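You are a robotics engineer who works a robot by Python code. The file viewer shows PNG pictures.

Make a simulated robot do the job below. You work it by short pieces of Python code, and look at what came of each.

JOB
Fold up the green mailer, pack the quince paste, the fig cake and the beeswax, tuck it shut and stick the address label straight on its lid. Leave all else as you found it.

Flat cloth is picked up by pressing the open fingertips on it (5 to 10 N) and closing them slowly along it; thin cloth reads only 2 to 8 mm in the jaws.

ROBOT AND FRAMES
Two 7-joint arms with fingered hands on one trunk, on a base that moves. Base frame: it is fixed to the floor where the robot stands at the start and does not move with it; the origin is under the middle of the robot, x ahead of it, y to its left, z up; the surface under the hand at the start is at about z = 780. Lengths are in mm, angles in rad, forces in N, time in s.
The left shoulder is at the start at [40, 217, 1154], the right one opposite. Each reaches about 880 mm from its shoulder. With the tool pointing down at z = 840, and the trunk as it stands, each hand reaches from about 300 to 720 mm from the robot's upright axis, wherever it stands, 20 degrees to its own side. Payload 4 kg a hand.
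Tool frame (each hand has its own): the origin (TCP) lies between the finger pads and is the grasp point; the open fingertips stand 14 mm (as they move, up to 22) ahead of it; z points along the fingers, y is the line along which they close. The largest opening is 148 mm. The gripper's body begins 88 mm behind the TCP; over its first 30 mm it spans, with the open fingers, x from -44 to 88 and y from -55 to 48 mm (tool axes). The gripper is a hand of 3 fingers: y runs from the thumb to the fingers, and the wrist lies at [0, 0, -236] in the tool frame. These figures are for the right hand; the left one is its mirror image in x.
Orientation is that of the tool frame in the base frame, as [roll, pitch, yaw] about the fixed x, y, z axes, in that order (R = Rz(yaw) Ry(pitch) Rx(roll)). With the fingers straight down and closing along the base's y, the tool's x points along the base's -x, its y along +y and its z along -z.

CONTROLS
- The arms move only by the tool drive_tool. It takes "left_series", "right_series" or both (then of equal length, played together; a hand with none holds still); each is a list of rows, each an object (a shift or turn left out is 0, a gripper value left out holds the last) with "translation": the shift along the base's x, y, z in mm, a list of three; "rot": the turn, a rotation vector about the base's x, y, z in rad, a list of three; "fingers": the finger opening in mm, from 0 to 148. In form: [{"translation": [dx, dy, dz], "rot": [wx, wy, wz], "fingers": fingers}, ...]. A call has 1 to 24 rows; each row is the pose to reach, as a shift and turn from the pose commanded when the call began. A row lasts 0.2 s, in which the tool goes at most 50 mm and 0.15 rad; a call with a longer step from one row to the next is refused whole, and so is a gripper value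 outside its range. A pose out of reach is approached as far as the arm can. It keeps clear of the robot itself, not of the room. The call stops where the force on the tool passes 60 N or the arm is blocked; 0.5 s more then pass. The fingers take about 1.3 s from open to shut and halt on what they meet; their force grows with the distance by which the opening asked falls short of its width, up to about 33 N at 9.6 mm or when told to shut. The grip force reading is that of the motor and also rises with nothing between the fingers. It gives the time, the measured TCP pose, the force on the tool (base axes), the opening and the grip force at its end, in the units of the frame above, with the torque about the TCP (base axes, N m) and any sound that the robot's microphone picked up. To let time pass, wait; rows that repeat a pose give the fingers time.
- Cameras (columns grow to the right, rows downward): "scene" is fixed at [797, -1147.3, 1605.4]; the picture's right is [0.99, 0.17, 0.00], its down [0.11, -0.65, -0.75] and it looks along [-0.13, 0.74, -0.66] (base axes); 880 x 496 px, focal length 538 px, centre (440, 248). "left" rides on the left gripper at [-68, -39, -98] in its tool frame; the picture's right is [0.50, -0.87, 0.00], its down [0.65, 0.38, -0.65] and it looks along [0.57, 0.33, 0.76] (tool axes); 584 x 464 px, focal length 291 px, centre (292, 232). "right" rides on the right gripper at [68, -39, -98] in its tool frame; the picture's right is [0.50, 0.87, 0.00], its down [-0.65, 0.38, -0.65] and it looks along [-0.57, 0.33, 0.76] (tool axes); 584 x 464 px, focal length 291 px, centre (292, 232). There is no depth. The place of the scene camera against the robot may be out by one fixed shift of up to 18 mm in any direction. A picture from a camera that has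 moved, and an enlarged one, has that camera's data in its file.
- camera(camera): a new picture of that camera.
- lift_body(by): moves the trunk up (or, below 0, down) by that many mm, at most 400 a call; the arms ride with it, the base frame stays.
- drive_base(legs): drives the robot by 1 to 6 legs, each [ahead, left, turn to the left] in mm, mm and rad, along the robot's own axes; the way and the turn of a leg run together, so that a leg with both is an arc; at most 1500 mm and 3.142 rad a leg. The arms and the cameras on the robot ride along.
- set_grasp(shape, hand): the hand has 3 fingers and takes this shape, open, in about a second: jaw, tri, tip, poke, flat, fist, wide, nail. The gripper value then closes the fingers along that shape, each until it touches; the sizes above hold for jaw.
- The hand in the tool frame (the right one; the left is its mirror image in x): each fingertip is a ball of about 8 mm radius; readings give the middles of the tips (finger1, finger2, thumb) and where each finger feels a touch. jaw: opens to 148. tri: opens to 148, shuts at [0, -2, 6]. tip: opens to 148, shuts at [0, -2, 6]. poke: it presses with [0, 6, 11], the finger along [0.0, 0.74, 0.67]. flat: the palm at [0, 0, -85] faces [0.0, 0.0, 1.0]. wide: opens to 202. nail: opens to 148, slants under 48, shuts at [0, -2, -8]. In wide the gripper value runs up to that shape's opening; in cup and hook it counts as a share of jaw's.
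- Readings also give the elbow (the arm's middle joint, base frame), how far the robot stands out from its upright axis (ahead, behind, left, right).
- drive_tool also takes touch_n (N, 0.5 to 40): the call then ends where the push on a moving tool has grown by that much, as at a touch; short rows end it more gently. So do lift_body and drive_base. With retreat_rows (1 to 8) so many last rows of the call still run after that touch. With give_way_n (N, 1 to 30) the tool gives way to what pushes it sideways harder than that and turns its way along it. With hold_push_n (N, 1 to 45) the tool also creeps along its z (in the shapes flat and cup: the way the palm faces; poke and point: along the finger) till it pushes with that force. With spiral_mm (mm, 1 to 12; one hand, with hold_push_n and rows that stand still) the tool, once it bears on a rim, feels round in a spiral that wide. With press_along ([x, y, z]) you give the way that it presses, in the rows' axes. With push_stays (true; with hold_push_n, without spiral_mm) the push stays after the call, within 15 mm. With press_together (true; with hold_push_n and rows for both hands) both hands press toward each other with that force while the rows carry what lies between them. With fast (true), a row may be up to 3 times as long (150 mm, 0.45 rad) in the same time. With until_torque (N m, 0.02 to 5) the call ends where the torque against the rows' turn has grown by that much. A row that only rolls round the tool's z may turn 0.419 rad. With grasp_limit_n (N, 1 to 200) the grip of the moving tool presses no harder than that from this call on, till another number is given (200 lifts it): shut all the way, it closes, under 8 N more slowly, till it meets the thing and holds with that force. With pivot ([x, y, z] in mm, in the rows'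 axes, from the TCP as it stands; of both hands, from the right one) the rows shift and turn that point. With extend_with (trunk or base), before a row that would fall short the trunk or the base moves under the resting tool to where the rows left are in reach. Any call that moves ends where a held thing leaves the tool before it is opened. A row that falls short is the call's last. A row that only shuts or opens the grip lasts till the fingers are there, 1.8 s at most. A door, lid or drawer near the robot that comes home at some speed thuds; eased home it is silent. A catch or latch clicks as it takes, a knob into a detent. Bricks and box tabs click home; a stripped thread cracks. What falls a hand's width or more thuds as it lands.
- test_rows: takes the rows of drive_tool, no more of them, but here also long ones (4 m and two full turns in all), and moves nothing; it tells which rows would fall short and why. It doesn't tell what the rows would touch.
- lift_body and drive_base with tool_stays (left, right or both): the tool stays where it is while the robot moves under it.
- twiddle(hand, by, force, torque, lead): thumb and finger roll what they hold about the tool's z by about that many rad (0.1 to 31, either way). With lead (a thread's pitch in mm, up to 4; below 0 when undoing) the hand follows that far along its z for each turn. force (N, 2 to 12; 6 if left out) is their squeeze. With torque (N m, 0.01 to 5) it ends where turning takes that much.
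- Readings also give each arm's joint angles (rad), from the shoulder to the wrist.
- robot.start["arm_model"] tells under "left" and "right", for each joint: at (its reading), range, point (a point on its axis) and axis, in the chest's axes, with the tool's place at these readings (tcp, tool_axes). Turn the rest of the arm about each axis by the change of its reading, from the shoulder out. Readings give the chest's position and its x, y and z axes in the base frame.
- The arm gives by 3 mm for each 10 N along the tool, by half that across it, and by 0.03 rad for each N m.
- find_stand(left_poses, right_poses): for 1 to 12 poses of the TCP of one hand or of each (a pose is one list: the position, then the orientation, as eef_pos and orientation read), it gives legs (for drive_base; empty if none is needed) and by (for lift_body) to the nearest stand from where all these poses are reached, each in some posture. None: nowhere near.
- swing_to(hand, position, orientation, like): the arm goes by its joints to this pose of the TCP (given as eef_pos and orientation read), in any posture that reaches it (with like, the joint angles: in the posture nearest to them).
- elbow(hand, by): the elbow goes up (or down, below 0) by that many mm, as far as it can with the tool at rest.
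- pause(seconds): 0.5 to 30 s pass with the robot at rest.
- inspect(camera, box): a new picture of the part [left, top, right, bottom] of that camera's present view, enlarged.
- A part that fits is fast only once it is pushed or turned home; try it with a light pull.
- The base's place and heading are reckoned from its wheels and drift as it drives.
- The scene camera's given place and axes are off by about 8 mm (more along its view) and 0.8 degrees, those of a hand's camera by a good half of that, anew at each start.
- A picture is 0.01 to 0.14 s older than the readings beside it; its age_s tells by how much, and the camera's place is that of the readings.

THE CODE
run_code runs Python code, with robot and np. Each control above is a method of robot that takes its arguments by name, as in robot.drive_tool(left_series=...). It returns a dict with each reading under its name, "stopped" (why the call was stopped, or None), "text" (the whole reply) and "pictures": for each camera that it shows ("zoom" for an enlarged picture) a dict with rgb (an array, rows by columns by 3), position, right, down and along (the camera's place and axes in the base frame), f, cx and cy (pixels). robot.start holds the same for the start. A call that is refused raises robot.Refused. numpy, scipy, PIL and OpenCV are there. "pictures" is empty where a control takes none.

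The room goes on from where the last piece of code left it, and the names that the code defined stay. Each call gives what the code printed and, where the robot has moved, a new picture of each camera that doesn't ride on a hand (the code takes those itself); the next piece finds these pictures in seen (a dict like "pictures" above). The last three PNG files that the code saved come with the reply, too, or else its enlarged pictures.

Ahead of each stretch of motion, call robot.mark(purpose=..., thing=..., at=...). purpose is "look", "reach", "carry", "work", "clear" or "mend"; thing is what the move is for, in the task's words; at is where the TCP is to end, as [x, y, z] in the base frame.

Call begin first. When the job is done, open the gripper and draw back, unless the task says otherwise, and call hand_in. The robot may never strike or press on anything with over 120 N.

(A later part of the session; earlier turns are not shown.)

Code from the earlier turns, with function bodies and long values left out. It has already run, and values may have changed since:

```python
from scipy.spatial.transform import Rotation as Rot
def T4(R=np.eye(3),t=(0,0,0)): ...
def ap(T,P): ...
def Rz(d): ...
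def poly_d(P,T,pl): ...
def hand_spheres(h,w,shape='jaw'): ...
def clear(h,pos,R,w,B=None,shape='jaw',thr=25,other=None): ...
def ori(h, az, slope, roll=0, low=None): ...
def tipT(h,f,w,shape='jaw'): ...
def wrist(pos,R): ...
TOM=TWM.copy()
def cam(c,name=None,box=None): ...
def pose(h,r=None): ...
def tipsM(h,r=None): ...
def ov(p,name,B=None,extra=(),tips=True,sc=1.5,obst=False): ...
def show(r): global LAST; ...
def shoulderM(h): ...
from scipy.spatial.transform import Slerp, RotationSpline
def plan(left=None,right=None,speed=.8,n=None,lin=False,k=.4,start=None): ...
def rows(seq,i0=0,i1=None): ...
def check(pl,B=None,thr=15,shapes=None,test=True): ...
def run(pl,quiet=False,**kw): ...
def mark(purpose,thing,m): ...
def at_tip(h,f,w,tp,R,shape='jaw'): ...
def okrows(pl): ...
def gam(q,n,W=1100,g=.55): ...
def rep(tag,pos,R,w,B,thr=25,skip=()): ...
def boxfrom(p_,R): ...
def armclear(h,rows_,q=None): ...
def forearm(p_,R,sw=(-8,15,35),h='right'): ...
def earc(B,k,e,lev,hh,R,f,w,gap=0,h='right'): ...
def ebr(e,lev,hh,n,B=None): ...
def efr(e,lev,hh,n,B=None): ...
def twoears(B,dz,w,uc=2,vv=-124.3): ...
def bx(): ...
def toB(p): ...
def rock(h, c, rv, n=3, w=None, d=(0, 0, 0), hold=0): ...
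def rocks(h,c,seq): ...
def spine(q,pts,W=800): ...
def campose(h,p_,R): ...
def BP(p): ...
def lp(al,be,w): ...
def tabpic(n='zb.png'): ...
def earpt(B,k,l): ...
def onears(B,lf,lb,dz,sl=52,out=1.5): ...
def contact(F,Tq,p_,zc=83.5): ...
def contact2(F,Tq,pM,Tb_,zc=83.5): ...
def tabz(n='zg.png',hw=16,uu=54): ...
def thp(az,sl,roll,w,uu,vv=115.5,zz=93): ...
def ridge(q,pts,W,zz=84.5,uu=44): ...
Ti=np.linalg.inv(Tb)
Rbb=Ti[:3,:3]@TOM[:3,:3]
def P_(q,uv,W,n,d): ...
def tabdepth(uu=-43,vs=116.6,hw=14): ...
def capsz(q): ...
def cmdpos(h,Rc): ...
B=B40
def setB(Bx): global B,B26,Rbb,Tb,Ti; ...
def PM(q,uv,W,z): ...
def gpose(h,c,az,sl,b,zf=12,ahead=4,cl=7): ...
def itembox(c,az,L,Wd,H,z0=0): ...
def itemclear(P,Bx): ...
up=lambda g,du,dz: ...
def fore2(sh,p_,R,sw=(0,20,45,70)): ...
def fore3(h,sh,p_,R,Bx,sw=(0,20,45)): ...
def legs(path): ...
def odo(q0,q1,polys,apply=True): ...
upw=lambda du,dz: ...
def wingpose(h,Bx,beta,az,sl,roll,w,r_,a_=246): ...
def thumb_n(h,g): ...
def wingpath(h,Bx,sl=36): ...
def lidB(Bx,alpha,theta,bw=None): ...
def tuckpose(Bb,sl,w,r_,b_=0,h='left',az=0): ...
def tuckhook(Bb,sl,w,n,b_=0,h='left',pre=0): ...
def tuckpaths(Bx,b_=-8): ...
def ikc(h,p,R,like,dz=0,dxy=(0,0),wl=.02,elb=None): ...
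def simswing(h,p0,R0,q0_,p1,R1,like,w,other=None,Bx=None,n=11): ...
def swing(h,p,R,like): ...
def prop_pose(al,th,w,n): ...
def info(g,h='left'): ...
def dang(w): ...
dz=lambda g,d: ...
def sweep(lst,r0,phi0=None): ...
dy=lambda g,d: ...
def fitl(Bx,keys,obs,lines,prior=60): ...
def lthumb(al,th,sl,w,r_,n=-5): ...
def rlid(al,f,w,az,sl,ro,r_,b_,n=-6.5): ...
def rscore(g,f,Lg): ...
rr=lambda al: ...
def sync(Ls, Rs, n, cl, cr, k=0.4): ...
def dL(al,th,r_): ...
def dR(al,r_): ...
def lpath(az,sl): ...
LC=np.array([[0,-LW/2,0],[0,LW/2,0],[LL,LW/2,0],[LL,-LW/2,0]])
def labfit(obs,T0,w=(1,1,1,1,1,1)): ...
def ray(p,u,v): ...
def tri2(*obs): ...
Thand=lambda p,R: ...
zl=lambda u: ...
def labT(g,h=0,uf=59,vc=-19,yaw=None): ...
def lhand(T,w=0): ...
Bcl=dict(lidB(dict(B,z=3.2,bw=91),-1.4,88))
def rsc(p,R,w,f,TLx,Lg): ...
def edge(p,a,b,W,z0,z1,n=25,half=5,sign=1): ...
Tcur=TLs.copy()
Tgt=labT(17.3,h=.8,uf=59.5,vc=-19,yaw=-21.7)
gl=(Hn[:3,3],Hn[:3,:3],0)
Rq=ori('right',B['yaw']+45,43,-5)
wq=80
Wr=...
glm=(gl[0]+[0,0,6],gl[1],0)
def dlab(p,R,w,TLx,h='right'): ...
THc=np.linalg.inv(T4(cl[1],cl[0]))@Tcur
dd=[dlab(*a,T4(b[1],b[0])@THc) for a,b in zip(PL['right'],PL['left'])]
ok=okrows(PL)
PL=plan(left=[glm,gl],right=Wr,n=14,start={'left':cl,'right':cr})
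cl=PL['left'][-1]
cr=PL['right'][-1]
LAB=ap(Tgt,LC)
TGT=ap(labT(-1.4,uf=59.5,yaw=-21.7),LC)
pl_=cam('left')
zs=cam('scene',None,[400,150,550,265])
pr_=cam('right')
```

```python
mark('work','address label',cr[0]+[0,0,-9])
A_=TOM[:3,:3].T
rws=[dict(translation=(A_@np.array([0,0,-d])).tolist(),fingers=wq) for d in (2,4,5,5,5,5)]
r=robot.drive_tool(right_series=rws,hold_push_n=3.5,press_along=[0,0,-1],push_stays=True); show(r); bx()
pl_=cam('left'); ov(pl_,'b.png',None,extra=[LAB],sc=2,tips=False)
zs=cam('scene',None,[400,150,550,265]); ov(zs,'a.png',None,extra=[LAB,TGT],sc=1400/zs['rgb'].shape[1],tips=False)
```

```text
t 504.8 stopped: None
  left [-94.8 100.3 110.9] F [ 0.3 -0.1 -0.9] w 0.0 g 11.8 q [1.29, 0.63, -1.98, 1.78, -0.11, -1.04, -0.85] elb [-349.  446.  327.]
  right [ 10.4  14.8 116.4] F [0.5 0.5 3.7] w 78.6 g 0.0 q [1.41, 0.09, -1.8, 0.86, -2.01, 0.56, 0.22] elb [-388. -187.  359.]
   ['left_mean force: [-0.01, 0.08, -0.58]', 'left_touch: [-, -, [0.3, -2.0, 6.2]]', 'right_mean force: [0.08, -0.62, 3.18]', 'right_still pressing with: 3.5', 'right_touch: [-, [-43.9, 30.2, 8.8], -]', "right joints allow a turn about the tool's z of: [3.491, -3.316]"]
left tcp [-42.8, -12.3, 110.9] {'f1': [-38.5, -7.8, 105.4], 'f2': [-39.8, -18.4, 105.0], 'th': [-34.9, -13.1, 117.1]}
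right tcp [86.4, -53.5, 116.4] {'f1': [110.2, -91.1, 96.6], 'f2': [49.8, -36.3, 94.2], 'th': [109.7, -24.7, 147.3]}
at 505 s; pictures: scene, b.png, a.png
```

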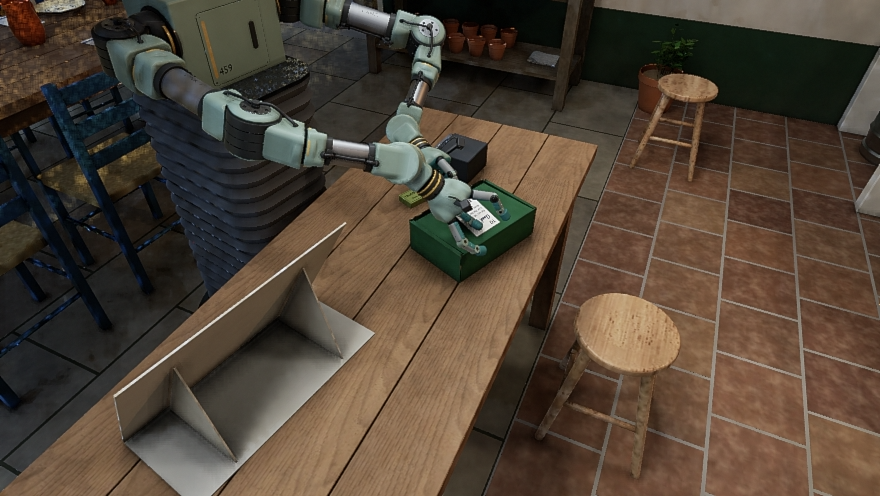

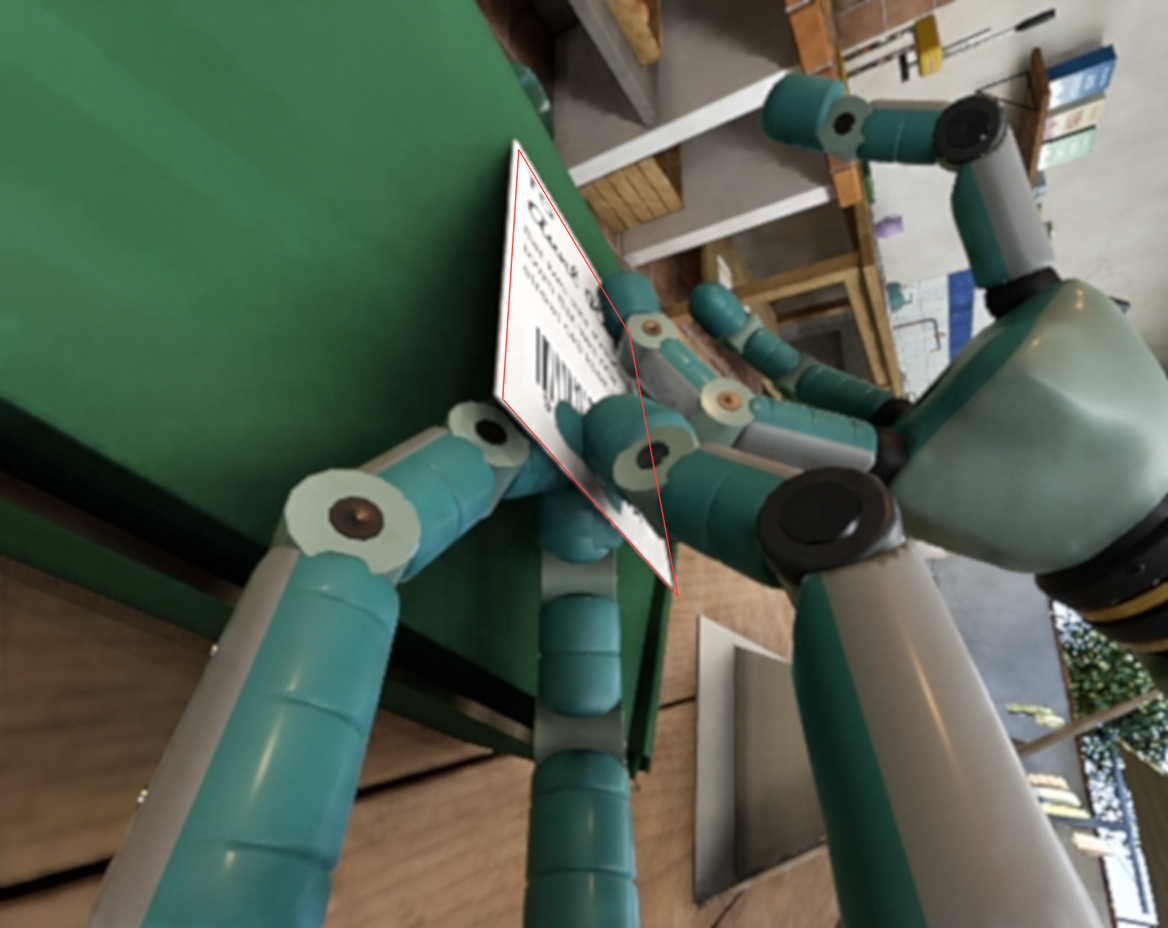

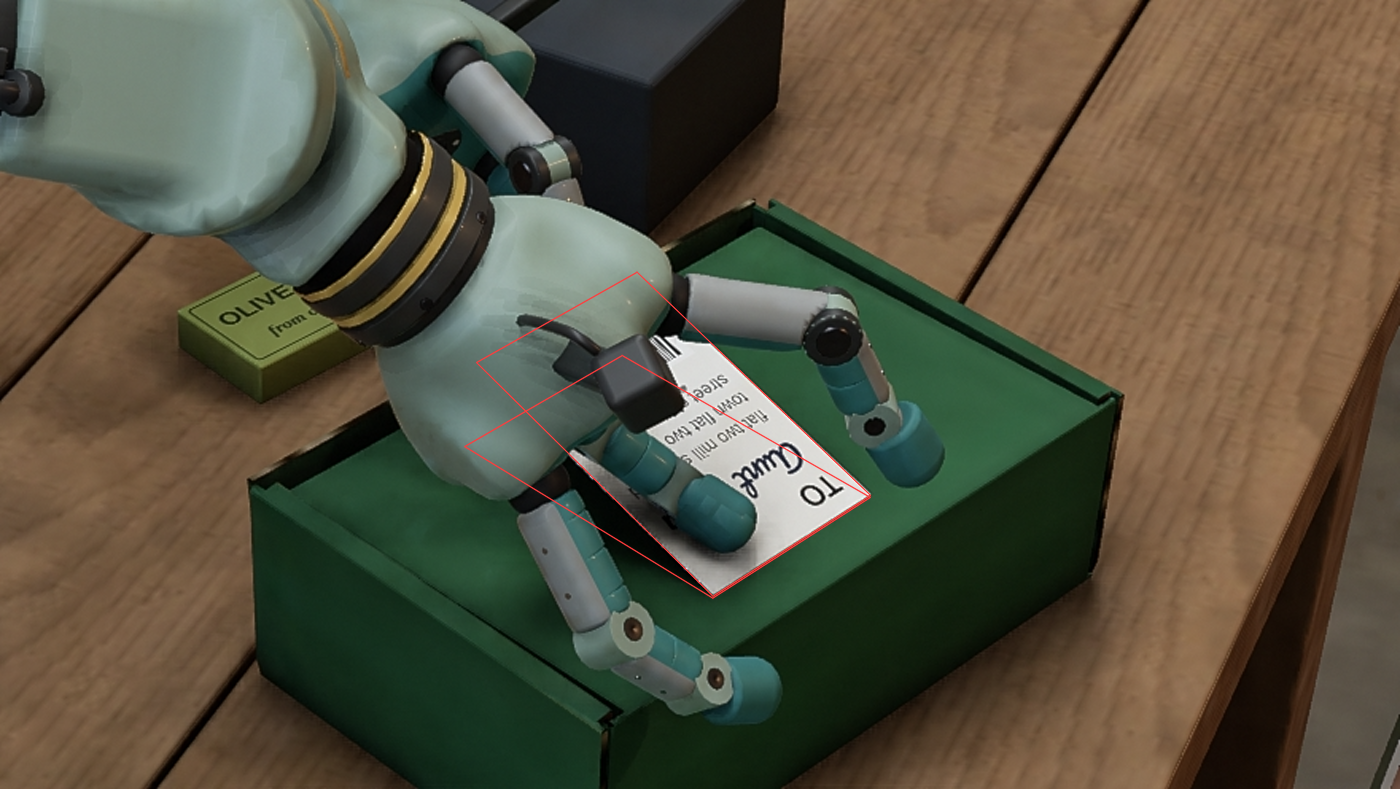

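```python
setB(dict(B,u=B['u']+(Rbb.T@np.array([0,-3.5,0]))[0],v=B['v']+(Rbb.T@np.array([0,-3.5,0]))[1]))
Bcl=dict(lidB(dict(B,z=1.0,bw=90),-1.4,88))
vax=Rz(-21.7)@np.array([0,1.,0]); uax=Rz(-21.7)@np.array([1.,0,0])
def lrel(pitch,back,down,w):
    Rm=Rot.from_rotvec(vax*np.radians(pitch)).as_matrix(); c=cl[0]+cl[1]@np.array([0,0,6]); R=Rm@cl[1]
    return c-uax*back+[0,0,-down]-R@np.array([0,0,6]),R,w
W=[lrel(1,0,1,12),lrel(6,4,7,18),lrel(10,12,9,20),lrel(12,28,7,20),lrel(13,42,-8,20),lrel(14,55,-32,20)]
PL=plan(left=W,n=14,start={'left':cl})
PL['left'].insert(1,(cl[0],cl[1],8))
check(PL,Bcl,thr=25)
for a in PL['left']: print(ap(Ti,a[0]+a[1]@tipT('left','f1',a[2])).round(),round(a[2]),end=' | ')
ok=okrows(PL)
dm=min(c[0] for a in PL['left'] for c in clear('left',*a,Bcl,'jaw',100,('right',*pose('right'),80,'jaw')))
print(dm)
if ok[0] and dm>=2:
    mark('clear','address label',W[-1][0])
    r=run(PL); cl=PL['left'][-1]; bx()
    pl_=cam('left'); ov(pl_,'b.png',None,extra=[TGT],sc=2,tips=False)
    zs=cam('scene',None,[400,150,550,265]); ov(zs,'a.png',None,extra=[TGT],sc=1400/zs['rgb'].shape[1],tips=False)
    pr_=cam('right'); ov(pr_,'c.png',None,extra=[TGT],sc=2,tips=False)
```

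```text
rows 15
left reach max 461 [((3, 7), ('f1tip', 'lid')), ((5, 7), ('f2tip', 'lid')), ((6, 7), ('f1', 'fw')), ((6, 9), ('f1', 'tuck')), ((8, 9), ('f2', 'fw')), ((8, 9), ('f2', 'tuck')), ((10, 3), ('f1', 'lid')), ((10, 10), ('f1tip', 'tuck')), ((12, 10), ('f2tip', 'tuck')), ((15, 1), ('f2', 'lid'))]
every row is in reach
[-36.  -4. 106.] 0 | [-37.  -1. 103.] 8 | [-37.   1. 101.] 12 | [-37.   1. 100.] 14 | [-39.   2.  97.] 15 | [-41.   3.  95.] 17 | [-43.   4.  93.] 18 | [-47.   4.  92.] 19 | [-53.   4.  92.] 20 | [-64.   4.  93.] 20 | [-73.   4.  98.] 20 | [-79.   4. 106.] 20 | [-84.   4. 114.] 20 | [-88.   4. 121.] 20 | [-92.   4. 127.] 20 | [-94.   4. 133.] 20 | 3
t 509.8 stopped: None
  left [-145.8  117.   146. ] F [-0.  -0.7  0.2] w 18.8 g 0.1 q [1.52, 0.7, -2.07, 2.06, 0.37, -1.11, -1.01] elb [-346.  466.  398.]
  right [  8.   13.4 115.1] F [-1.5 -0.1  3.8] w 79.4 g 0.0 q [1.41, 0.09, -1.8, 0.86, -2.01, 0.56, 0.22] elb [-389. -188.  359.]
   ['right_still pressing with: 3.5', 'right_touch: [-, [-40.7, 27.7, 14.8], -]', "left joints allow a turn about the tool's z of: [2.443, -5.585]"]
left tcp [-96.4, -12.0, 146.0] {'f1': [-94.3, 2.9, 134.1], 'f2': [-97.7, -27.5, 136.1], 'th': [-82.9, -12.1, 157.0]}
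right tcp [84.6, -52.1, 115.1] {'f1': [108.4, -89.7, 95.1], 'f2': [47.8, -33.8, 91.9], 'th': [108.0, -23.4, 146.0]}
at 510 s; pictures: scene, b.png, a.png, c.png
```

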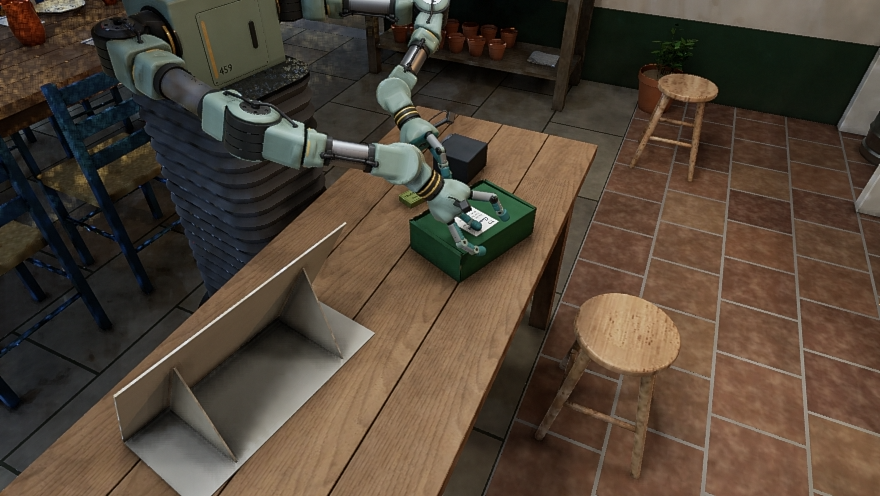

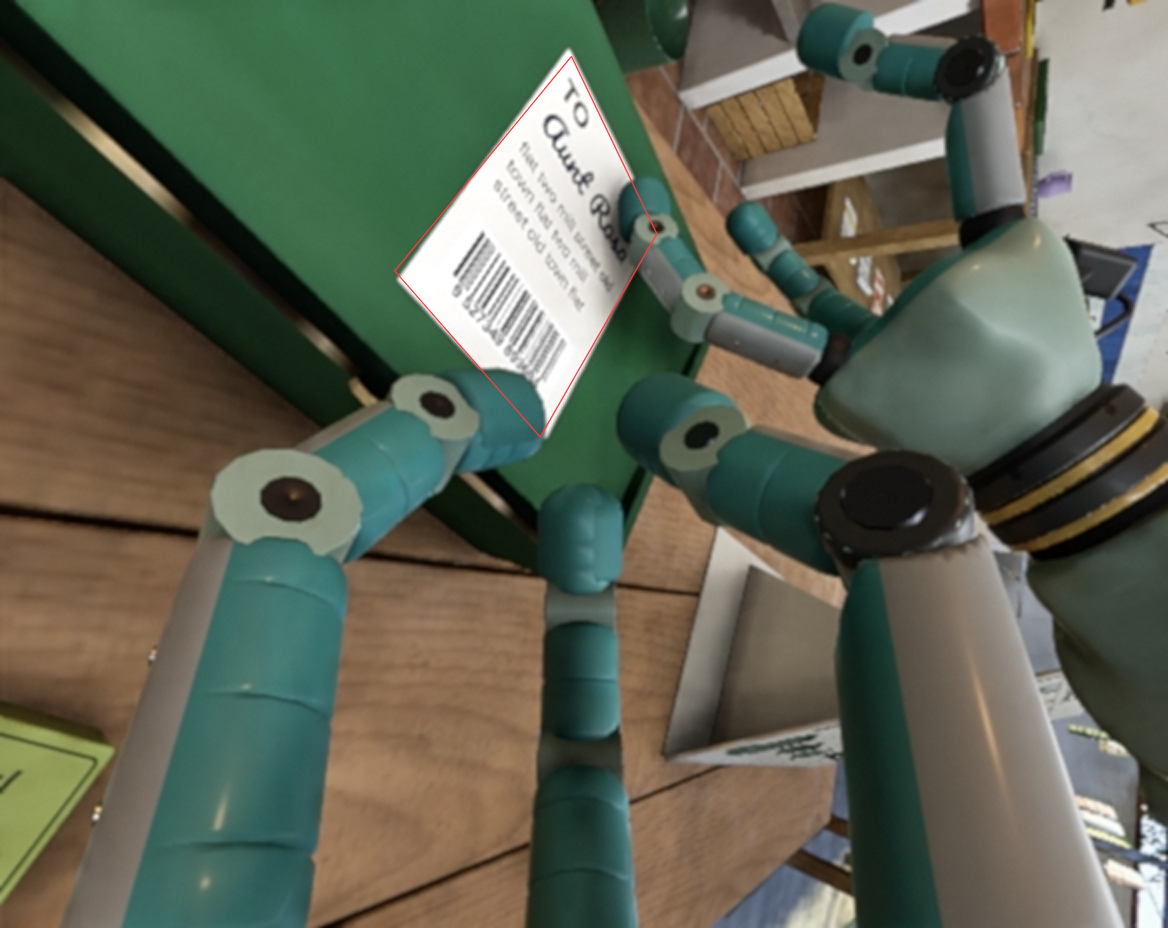

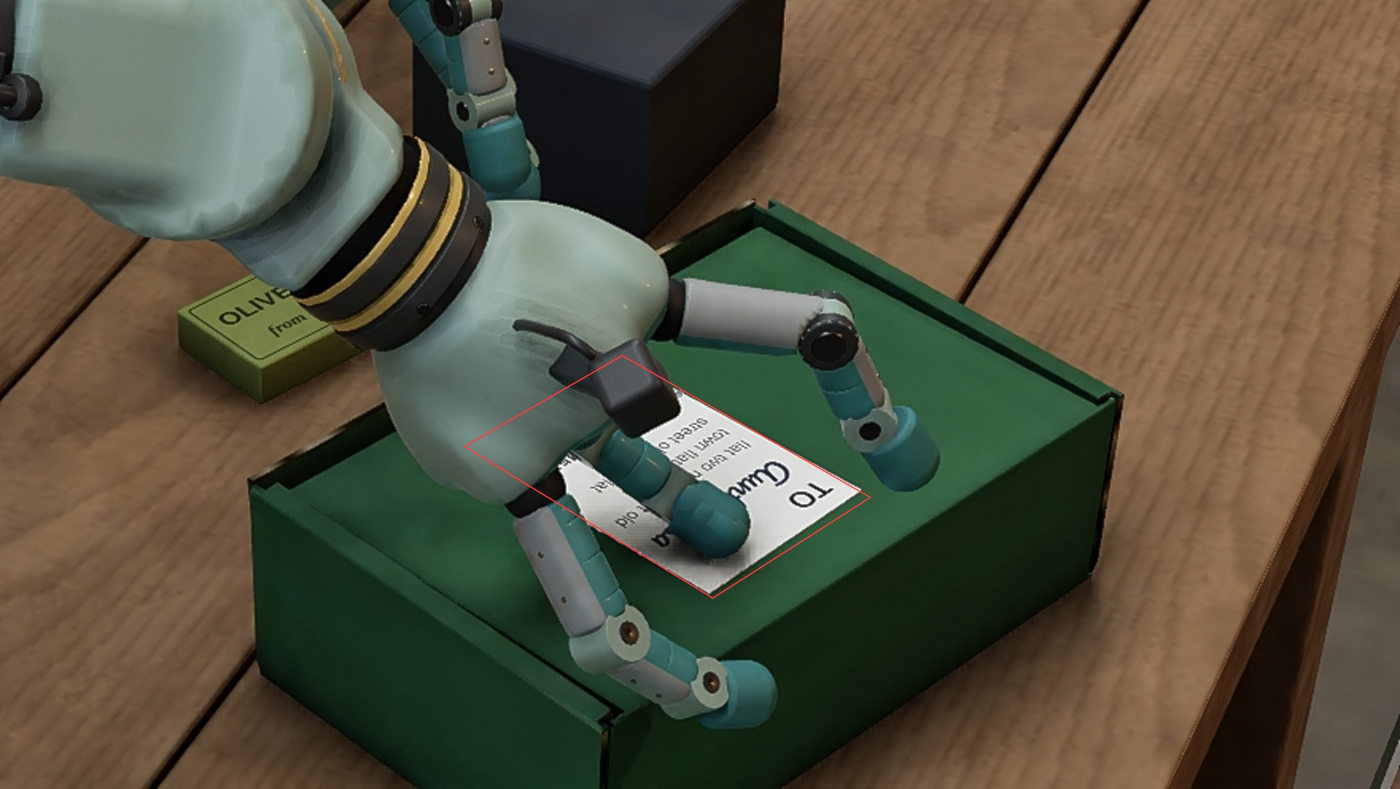

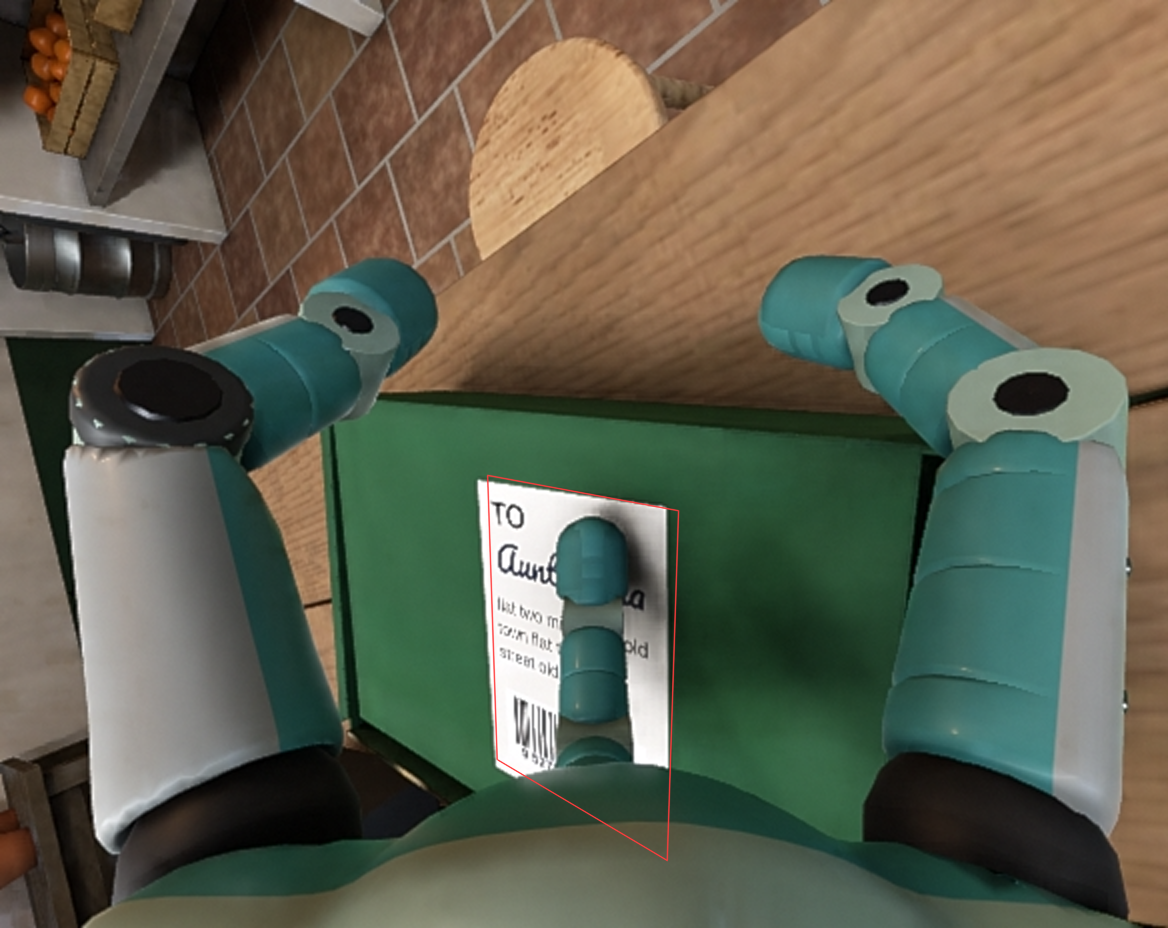

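```python
def labmeas(p,pts,W,zz): return [ap(Ti,PM(p,uv,W,z)).round(1).tolist() for uv,z in zip(pts,zz)]
print(labmeas(pl_,[(568,48),(395,274),(545,440)],1168,[81.5,78.6,78.6]))
print('L cam left edge',edge(pl_,(395,274),(568,48),1168,78.6,81.5,half=3),'lid front',edge(pl_,(20,0),(400,370),1168,77.5,77.5,half=2.5))
print('scene far',edge(zs,(709,594),(863,491),1400,81.5,81.5),'left',edge(zs,(690,396),(863,491),1400,80,81.5),'hinge',edge(zs,(800,602),(1110,406),1400,81.5,81.5))
wl=30; Rw=ori('left',-21.7,50,0)
def lw(u,dz=0,v=-15): 
    m=(tipT('left','f1',wl)+tipT('left','f2',wl))/2
    return BP([u,v,zl(u)+8+dz])-Rw@m,Rw,wl
for u in (-47,-20,0): print(u,clear('left',*lw(u),Bcl,'jaw',25,('right',*pose('right'),80,'jaw')))
gr=(at_tip('right','f2',wq,BP([45,-97,zl(45)+8]),Rq),Rq,wq)
for u in (-47,0,25,48): print(u,clear('left',*lw(u),Bcl,'jaw',25,('right',*gr,'jaw')),round(np.linalg.norm(wrist(*lw(u)[:2])-shoulderM('left'))))
print(clear('right',*gr,Bcl,'jaw',15),forearm(*gr[:2]),np.linalg.norm(wrist(*gr[:2])-shoulderM('right')))
```

```text
[[59.4, 25.2, 81.5], [-55.9, 22.5, 78.6], [-54.9, -55.8, 78.6]]
L cam left edge (-19.47, [-3.2, 23.0, 78.6], 0.04) lid front (-111.45, [-76.7, 61.6, 77.5], 0.04)
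scene far (69.94, [56.9, -15.8, 81.5], 0.07) left (-19.75, [18.5, 21.8, 80.0], 0.08) hinge (68.07, [82.0, 40.2, 81.5], 0.07)
-47 [(-2, 'f1tip', 'lid'), (-2, 'f2tip', 'lid'), (12, 'f1', 'tuck'), (12, 'f2', 'tuck'), (16, 'f1', 'fw'), (16, 'f2', 'fw'), (19, 'thtip', 'lid')]
-20 [(-2, 'f1tip', 'lid'), (-2, 'f2tip', 'lid'), (17, 'thtip', 'other'), (19, 'thtip', 'lid')]
0 [(-2, 'f1tip', 'lid'), (-2, 'f2tip', 'lid'), (10, 'thtip', 'other'), (14, 'f2tip', 'other'), (19, 'thtip', 'lid')]
-47 [(-2, 'f1tip', 'lid'), (-2, 'f2tip', 'lid'), (12, 'f1', 'tuck'), (12, 'f2', 'tuck'), (16, 'f1', 'fw'), (16, 'f2', 'fw'), (19, 'thtip', 'lid')] 485
0 [(-2, 'f1tip', 'lid'), (-2, 'f2tip', 'lid'), (19, 'thtip', 'lid')] 529
25 [(-2, 'f1tip', 'lid'), (-2, 'f2tip', 'lid'), (19, 'thtip', 'lid')] 553
48 [(-2, 'f1tip', 'lid'), (-2, 'f2tip', 'lid'), (19, 'thtip', 'lid'), (20, 'thtip', 'bw'), (24, 'f1tip', 'bw'), (24, 'f2tip', 'bw')] 575
[(-2, 'f2tip', 'lid'), (8, 'f2', 'iR'), (8, 'f2', 'pR'), (8, 'f2', 'wR'), (14, 'f2', 'sR')] 69 589.2773196217179
at 510 s; pictures: none, as the robot has not moved
```

```python
Rw0=Rz(2.1)@Rw; m_=(tipT('left','f1',wl)+tipT('left','f2',wl))/2
g0=(BP([-45,-17,zl(-45)+8+3])-Rw0@m_,Rw0,wl)
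PL=plan(left=[(g0[0]+Rbb.T@np.array([-10,0,22]),Slerp([0,1],Rot.from_matrix([cl[1],Rw0]))(.85).as_matrix(),wl),g0],n=7,start={'left':cl})
check(PL,Bcl,thr=12)
mark('reach','address label',g0[0])
r=run(PL,quiet=True); cl=PL['left'][-1]
pv=tipsM('right')['f2']; pv=np.array([pv[0],pv[1],0])
def rotp(g,a): Rm=Rz(a); return pv+Rm@(g[0]-pv),Rm@g[1],g[2]
seq=[cl,cl,cl,cl,cl]+[rotp(cl,a) for a in (-.8,-1.6,-2.4,-2.4)]
mark('work','address label',seq[-1][0]+[0,0,-4])
r=robot.drive_tool(left_series=rows(seq),hold_push_n=3,press_along=[0,0,-1],push_stays=True); show(r); bx()
pl_=cam('left'); ov(pl_,'b.png',None,extra=[TGT],sc=2,tips=False)
zs=cam('scene',None,[400,150,550,265]); ov(zs,'a.png',None,extra=[TGT],sc=1400/zs['rgb'].shape[1],tips=False)
print('scene far',edge(zs,(709,594),(863,491),1400,81.5,81.5),'left',edge(zs,(700,402),(863,491),1400,80,81.5),'hinge',edge(zs,(800,602),(1110,406),1400,81.5,81.5))
```

```text
rows 7
left reach max 486 [((1, 7), ('f1tip', 'lid')), ((1, 7), ('f2tip', 'lid'))]
every row is in reach
t 514.0 stopped: None
  left [-95.3  93.1 100.5] F [-0.7 -1.1  3.9] w 29.7 g 0.1 q [1.63, 0.44, -2.16, 1.67, 0.94, -0.92, -1.33] elb [-310.  376.  433.]
  right [ 10.2  15.5 116.2] F [0.  0.3 3.6] w 79.7 g 0.0 q [1.4, 0.08, -1.8, 0.85, -2.01, 0.55, 0.21] elb [-388. -187.  358.]
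   ['left_still pressing with: 3', 'left_touch: [[-16.0, 15.3, 15.7], [17.1, 13.7, 14.2], -]', 'right_still pressing with: 3.5', 'right_touch: [-, [-40.6, 28.4, 15.0], -]', "left joints allow a turn about the tool's z of: [1.92, -5.76]"]
left tcp [-40.7, -15.8, 100.5] {'f1': [-45.3, 4.5, 89.6], 'f2': [-45.4, -35.2, 88.9], 'th': [-18.8, -16.5, 110.2]}
right tcp [85.9, -49.4, 116.2] {'f1': [109.7, -87.0, 96.3], 'f2': [47.3, -31.1, 92.5], 'th': [109.3, -20.7, 147.1]}
scene far (69.89, [56.8, -15.8, 81.5], 0.08) left (-19.83, [20.7, 21.9, 80.0], 0.08) hinge (68.04, [82.0, 40.2, 81.5], 0.08)
at 514 s; pictures: scene, b.png, a.png
```

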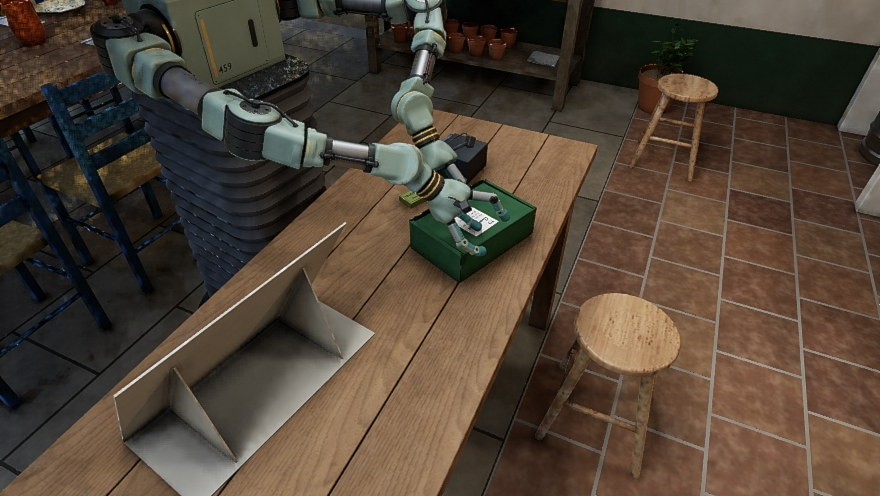

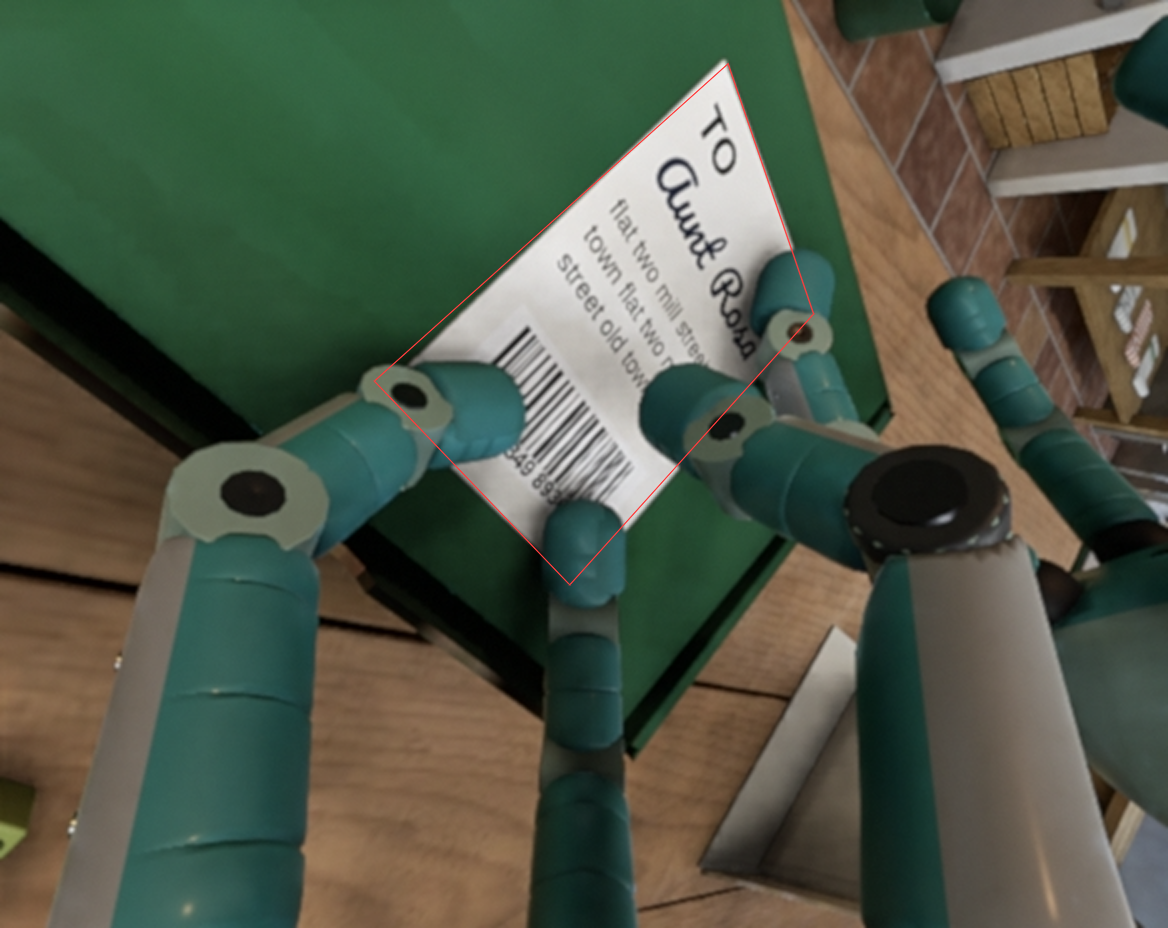

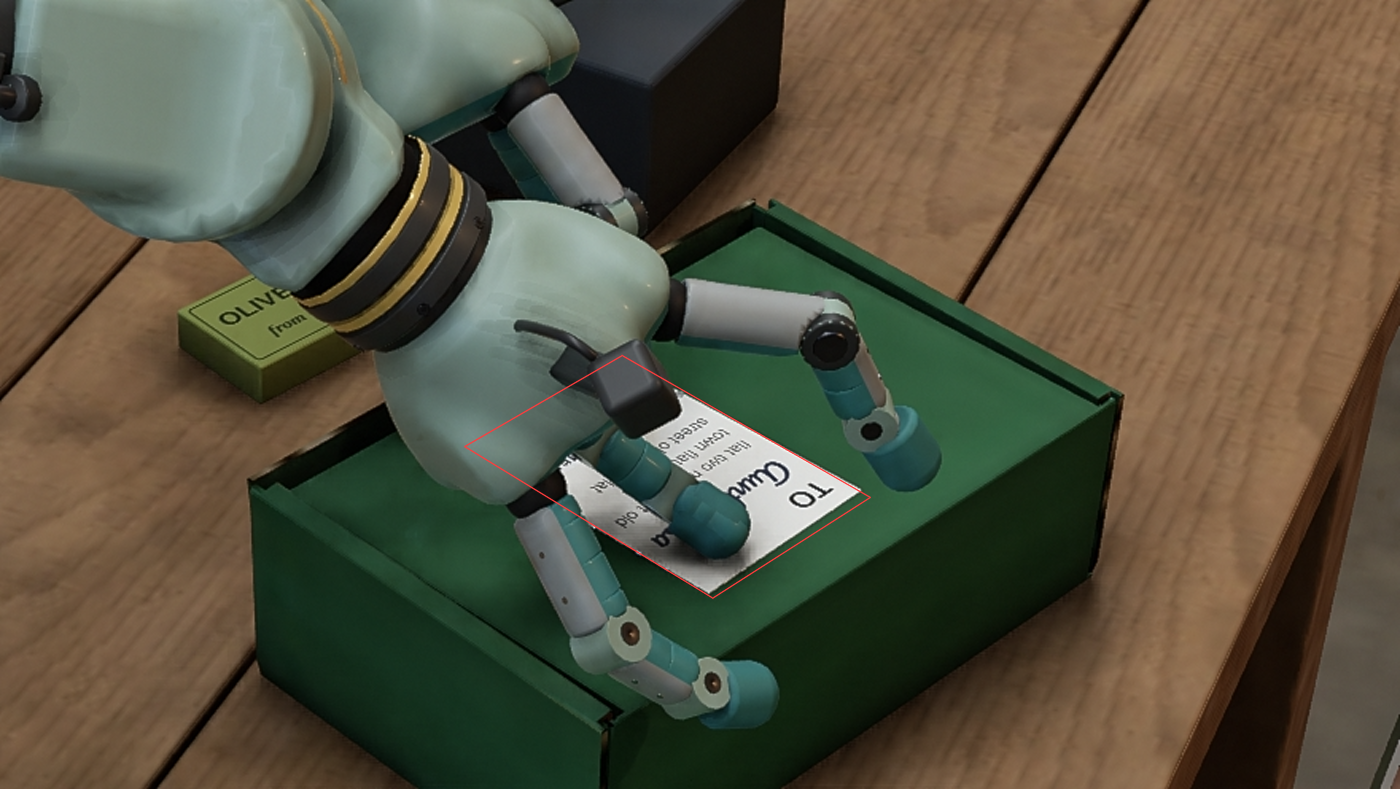

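```python
mark('work','address label',pose('left')[0])
r=robot.drive_tool(left_series=[dict(fingers=wl)]*5,right_series=[dict(fingers=wq)]*5,hold_push_n=8,press_along=[0,0,-1],push_stays=True); show(r); bx()
pc=cmdpos('right',Rq); cr=(pc,Rq,wq); f2=tipsM('right')['f2']; pm=pose('right')[0]
gr=(at_tip('right','f2',wq,BP([42,-92,zl(42)+8+6]),Rq),Rq,wq)
Wr=[(pm+[0,0,7],Rq,wq),((pm+gr[0])/2+[0,0,12],Rq,wq),gr]
PL=plan(right=Wr,n=6,start={'right':cr})
print(okrows(PL),clear('right',gr[0]-[0,0,7],Rq,wq,Bcl,'jaw',15))
mark('reach','green mailer',gr[0])
r=run(PL,quiet=True)
r=robot.drive_tool(right_series=[dict(fingers=wq)]*6,hold_push_n=8,press_along=[0,0,-1],push_stays=True); show(r); bx()
pl_=cam('left'); ov(pl_,'b.png',None,extra=[TGT],sc=2,tips=False)
zs=cam('scene',None,[400,150,550,265]); ov(zs,'a.png',None,extra=[TGT],sc=1400/zs['rgb'].shape[1],tips=False)
```

```text
t 515.3 stopped: None
  left [-95.2  93.  100.3] F [-1.6  0.7  7.7] w 29.5 g 0.1 q [1.63, 0.44, -2.16, 1.66, 0.94, -0.91, -1.33] elb [-315.  376.  429.]
  right [  9.7  13.9 114.6] F [-0.8  0.2  6. ] w 78.8 g 0.0 q [1.39, 0.08, -1.8, 0.83, -2.0, 0.55, 0.19] elb [-386. -183.  358.]
   ['left_mean force: [-1.56, -0.37, 6.4]', 'left_still pressing with: 8', 'left_touch: [[-16.7, 14.2, 15.4], [16.4, 14.4, 15.8], -]', 'right_mean force: [-0.14, 0.54, 5.21]', 'right_still pressing with: 8', 'right_touch: [-, [-39.5, 28.1, 14.1], -]', "left joints allow a turn about the tool's z of: [1.92, -5.76]", "right joints allow a turn about the tool's z of: [3.491, -3.316]"]
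left tcp [-40.5, -15.8, 100.3] {'f1': [-44.7, 4.2, 87.7], 'f2': [-45.2, -35.2, 88.6], 'th': [-18.7, -16.4, 110.1]}
right tcp [86.0, -51.1, 114.6] {'f1': [109.8, -88.6, 94.5], 'f2': [48.4, -33.4, 92.0], 'th': [109.5, -22.4, 145.5]}
(True, 'every row is in reach') [(-3, 'f2tip', 'lid'), (11, 'f2', 'iR'), (11, 'f2', 'pR'), (11, 'f2', 'wR')]
t 519.7 stopped: None
  left [-93.5  94.5 101.2] F [ 0.6 -0.3  7.1] w 29.7 g 0.0 q [1.63, 0.44, -2.16, 1.67, 0.93, -0.91, -1.33] elb [-316.  377.  431.]
  right [-18.9 -37.5 110.9] F [-2.  -1.2  8.8] w 78.5 g 0.0 q [1.41, 0.26, -1.81, 1.08, -2.15, 0.55, 0.34] elb [-405. -250.  361.]
   ['left_mean force: [0.38, -0.24, 7.74]', 'left_still pressing with: 8', 'left_touch: [[-16.2, 15.8, 15.2], [15.6, 15.6, 15.1], -]', 'right_mean force: [-1.41, 0.05, 4.72]', 'right_still pressing with: 8', 'right_touch: [-, [-38.2, 25.9, 13.2], -]', "right joints allow a turn about the tool's z of: [3.491, -4.363]"]
left tcp [-39.5, -13.9, 101.2] {'f1': [-45.3, 6.4, 88.8], 'f2': [-44.6, -33.8, 89.2], 'th': [-17.7, -14.6, 111.0]}
right tcp [78.2, -109.4, 110.9] {'f1': [101.9, -146.8, 90.7], 'f2': [42.4, -92.0, 90.0], 'th': [101.7, -80.8, 141.9]}
at 520 s; pictures: scene, b.png, a.png
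```

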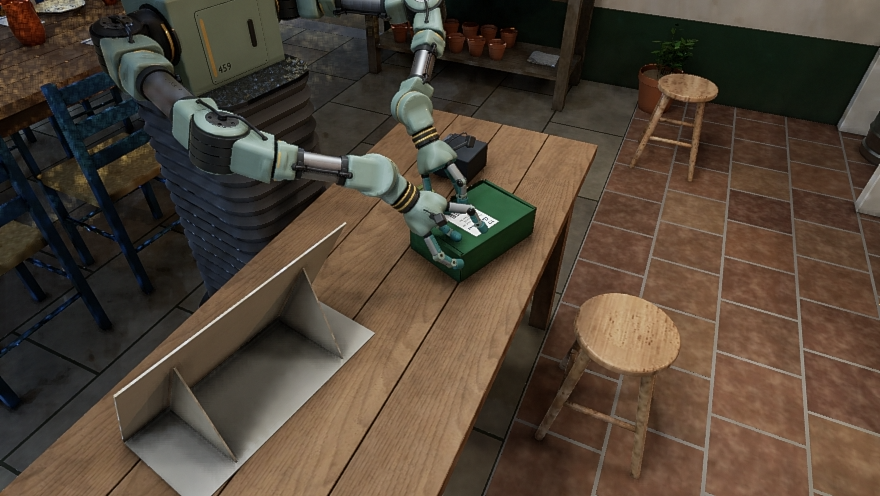

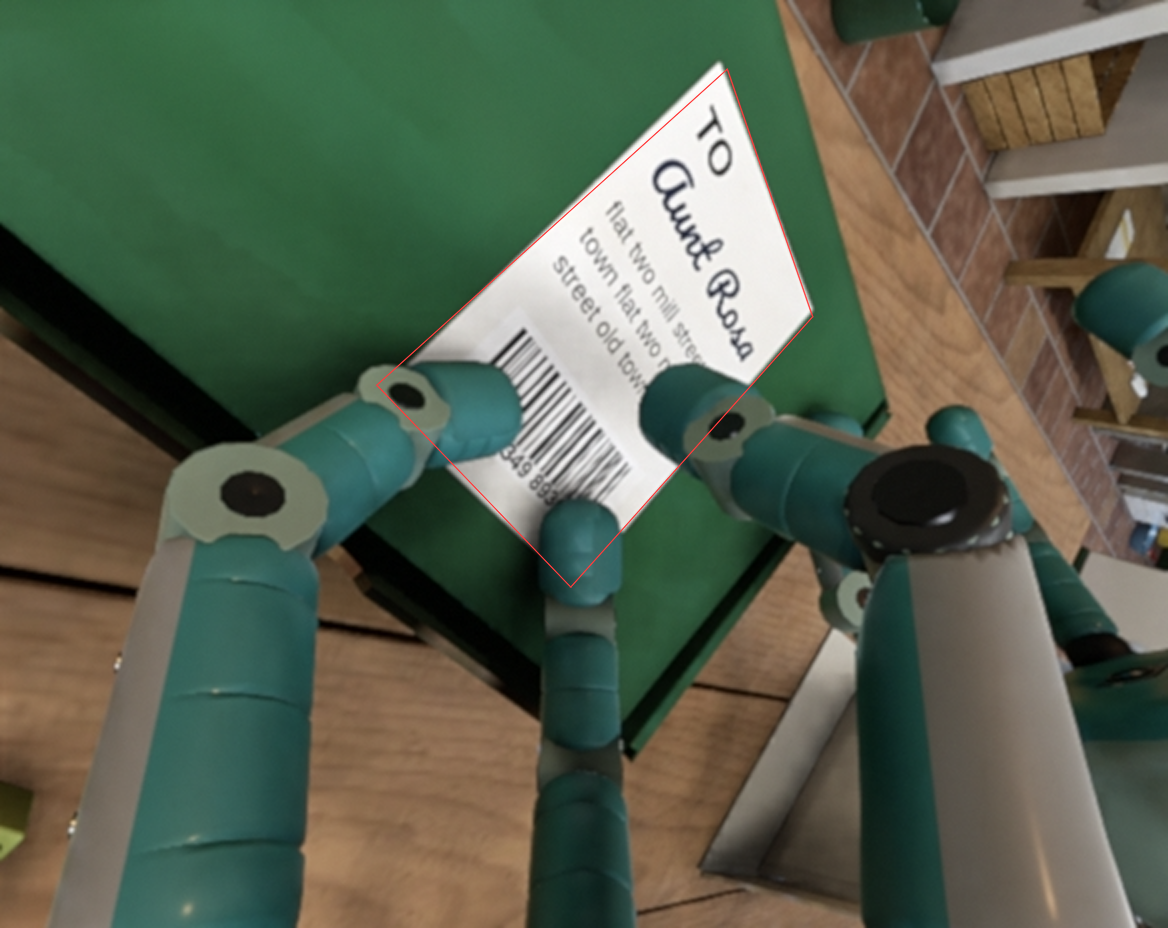

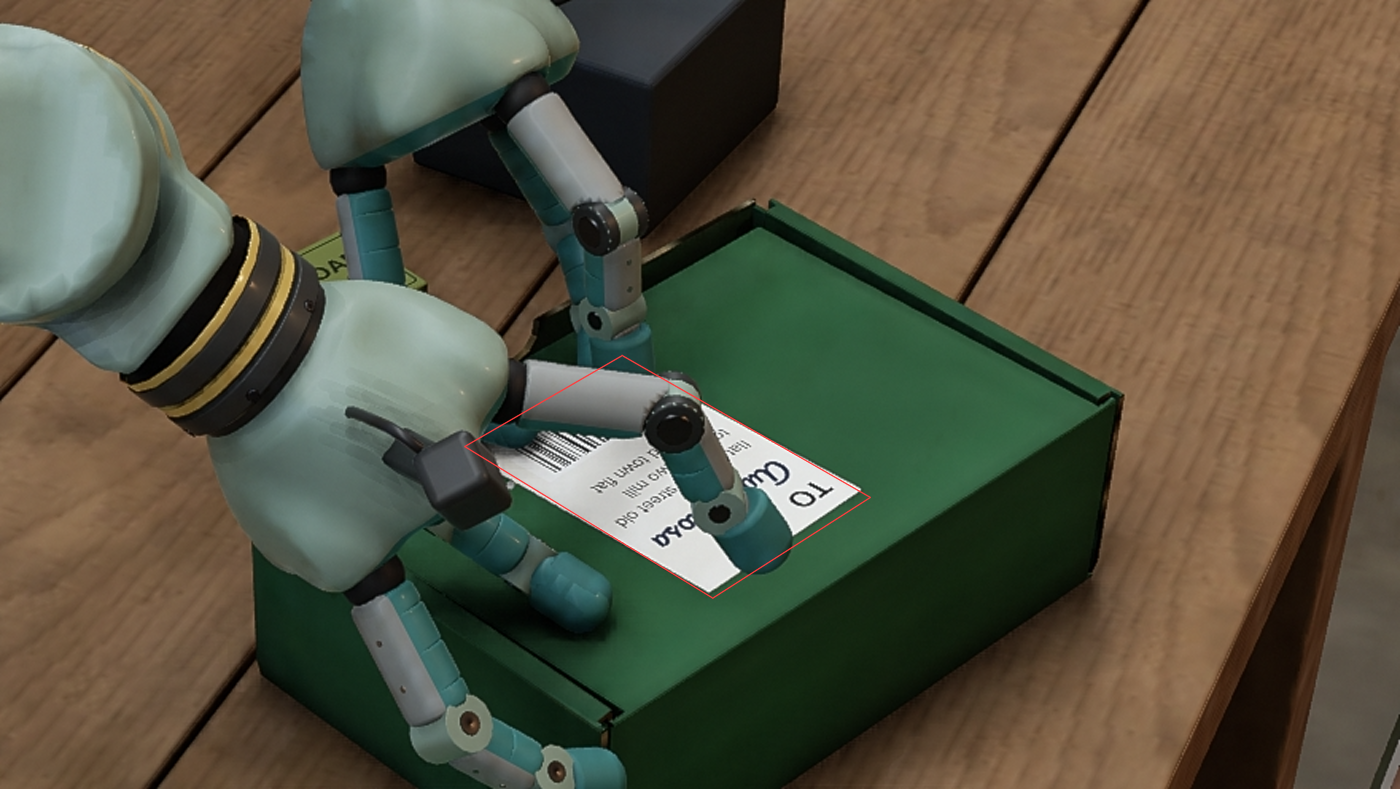

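```python
ul=Rz(-20)@np.array([1.,0,0])
mark('work','address label',pose('left')[0]+ul*92)
rws=[dict(translation=(A_@(ul*d)).tolist(),fingers=wl) for d in (4,8,12)]
r=robot.drive_tool(left_series=rws,hold_push_n=7,press_along=[0,0,-1],push_stays=True); show(r); bx()
zs=cam('scene',None,[400,150,550,265]); ov(zs,'a.png',None,extra=[TGT],sc=1400/zs['rgb'].shape[1],tips=False)
print('scene far',edge(zs,(795,537),(863,491),1400,81.5,81.5),'left',edge(zs,(730,419),(863,491),1400,80.5,81.5),'hinge',edge(zs,(800,602),(1110,406),1400,81.5,81.5))
```

```text
t 520.9 stopped: None
  left [-84.2  90.  103.3] F [-1.5  1.7  7. ] w 29.7 g 0.1 q [1.63, 0.42, -2.16, 1.61, 0.96, -0.88, -1.38] elb [-315.  368.  435.]
  right [-18.8 -38.1 114.4] F [ 0.7 -0.3  9.2] w 78.6 g 0.0 q [1.41, 0.26, -1.81, 1.08, -2.14, 0.55, 0.34] elb [-406. -250.  365.]
   ['left_still pressing with: 7', 'left_touch: [[-15.7, 16.6, 14.5], [16.9, 16.1, 14.7], -]', 'right_still pressing with: 8', 'right_touch: [-, [-38.3, 27.4, 14.7], -]', "left joints allow a turn about the tool's z of: [1.92, -5.76]"]
left tcp [-29.2, -14.6, 103.3] {'f1': [-34.3, 3.7, 91.3], 'f2': [-35.3, -35.9, 90.9], 'th': [-7.3, -15.2, 113.0]}
right tcp [78.6, -109.9, 114.4] {'f1': [102.4, -147.4, 94.2], 'f2': [41.3, -92.3, 90.8], 'th': [102.0, -81.4, 145.5]}
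scene far (69.77, [56.2, 5.7, 81.5], 0.03) left (-19.24, [27.5, 22.1, 80.5], 0.06) hinge (68.03, [82.1, 40.2, 81.5], 0.09)
at 521 s; pictures: scene, a.png
```

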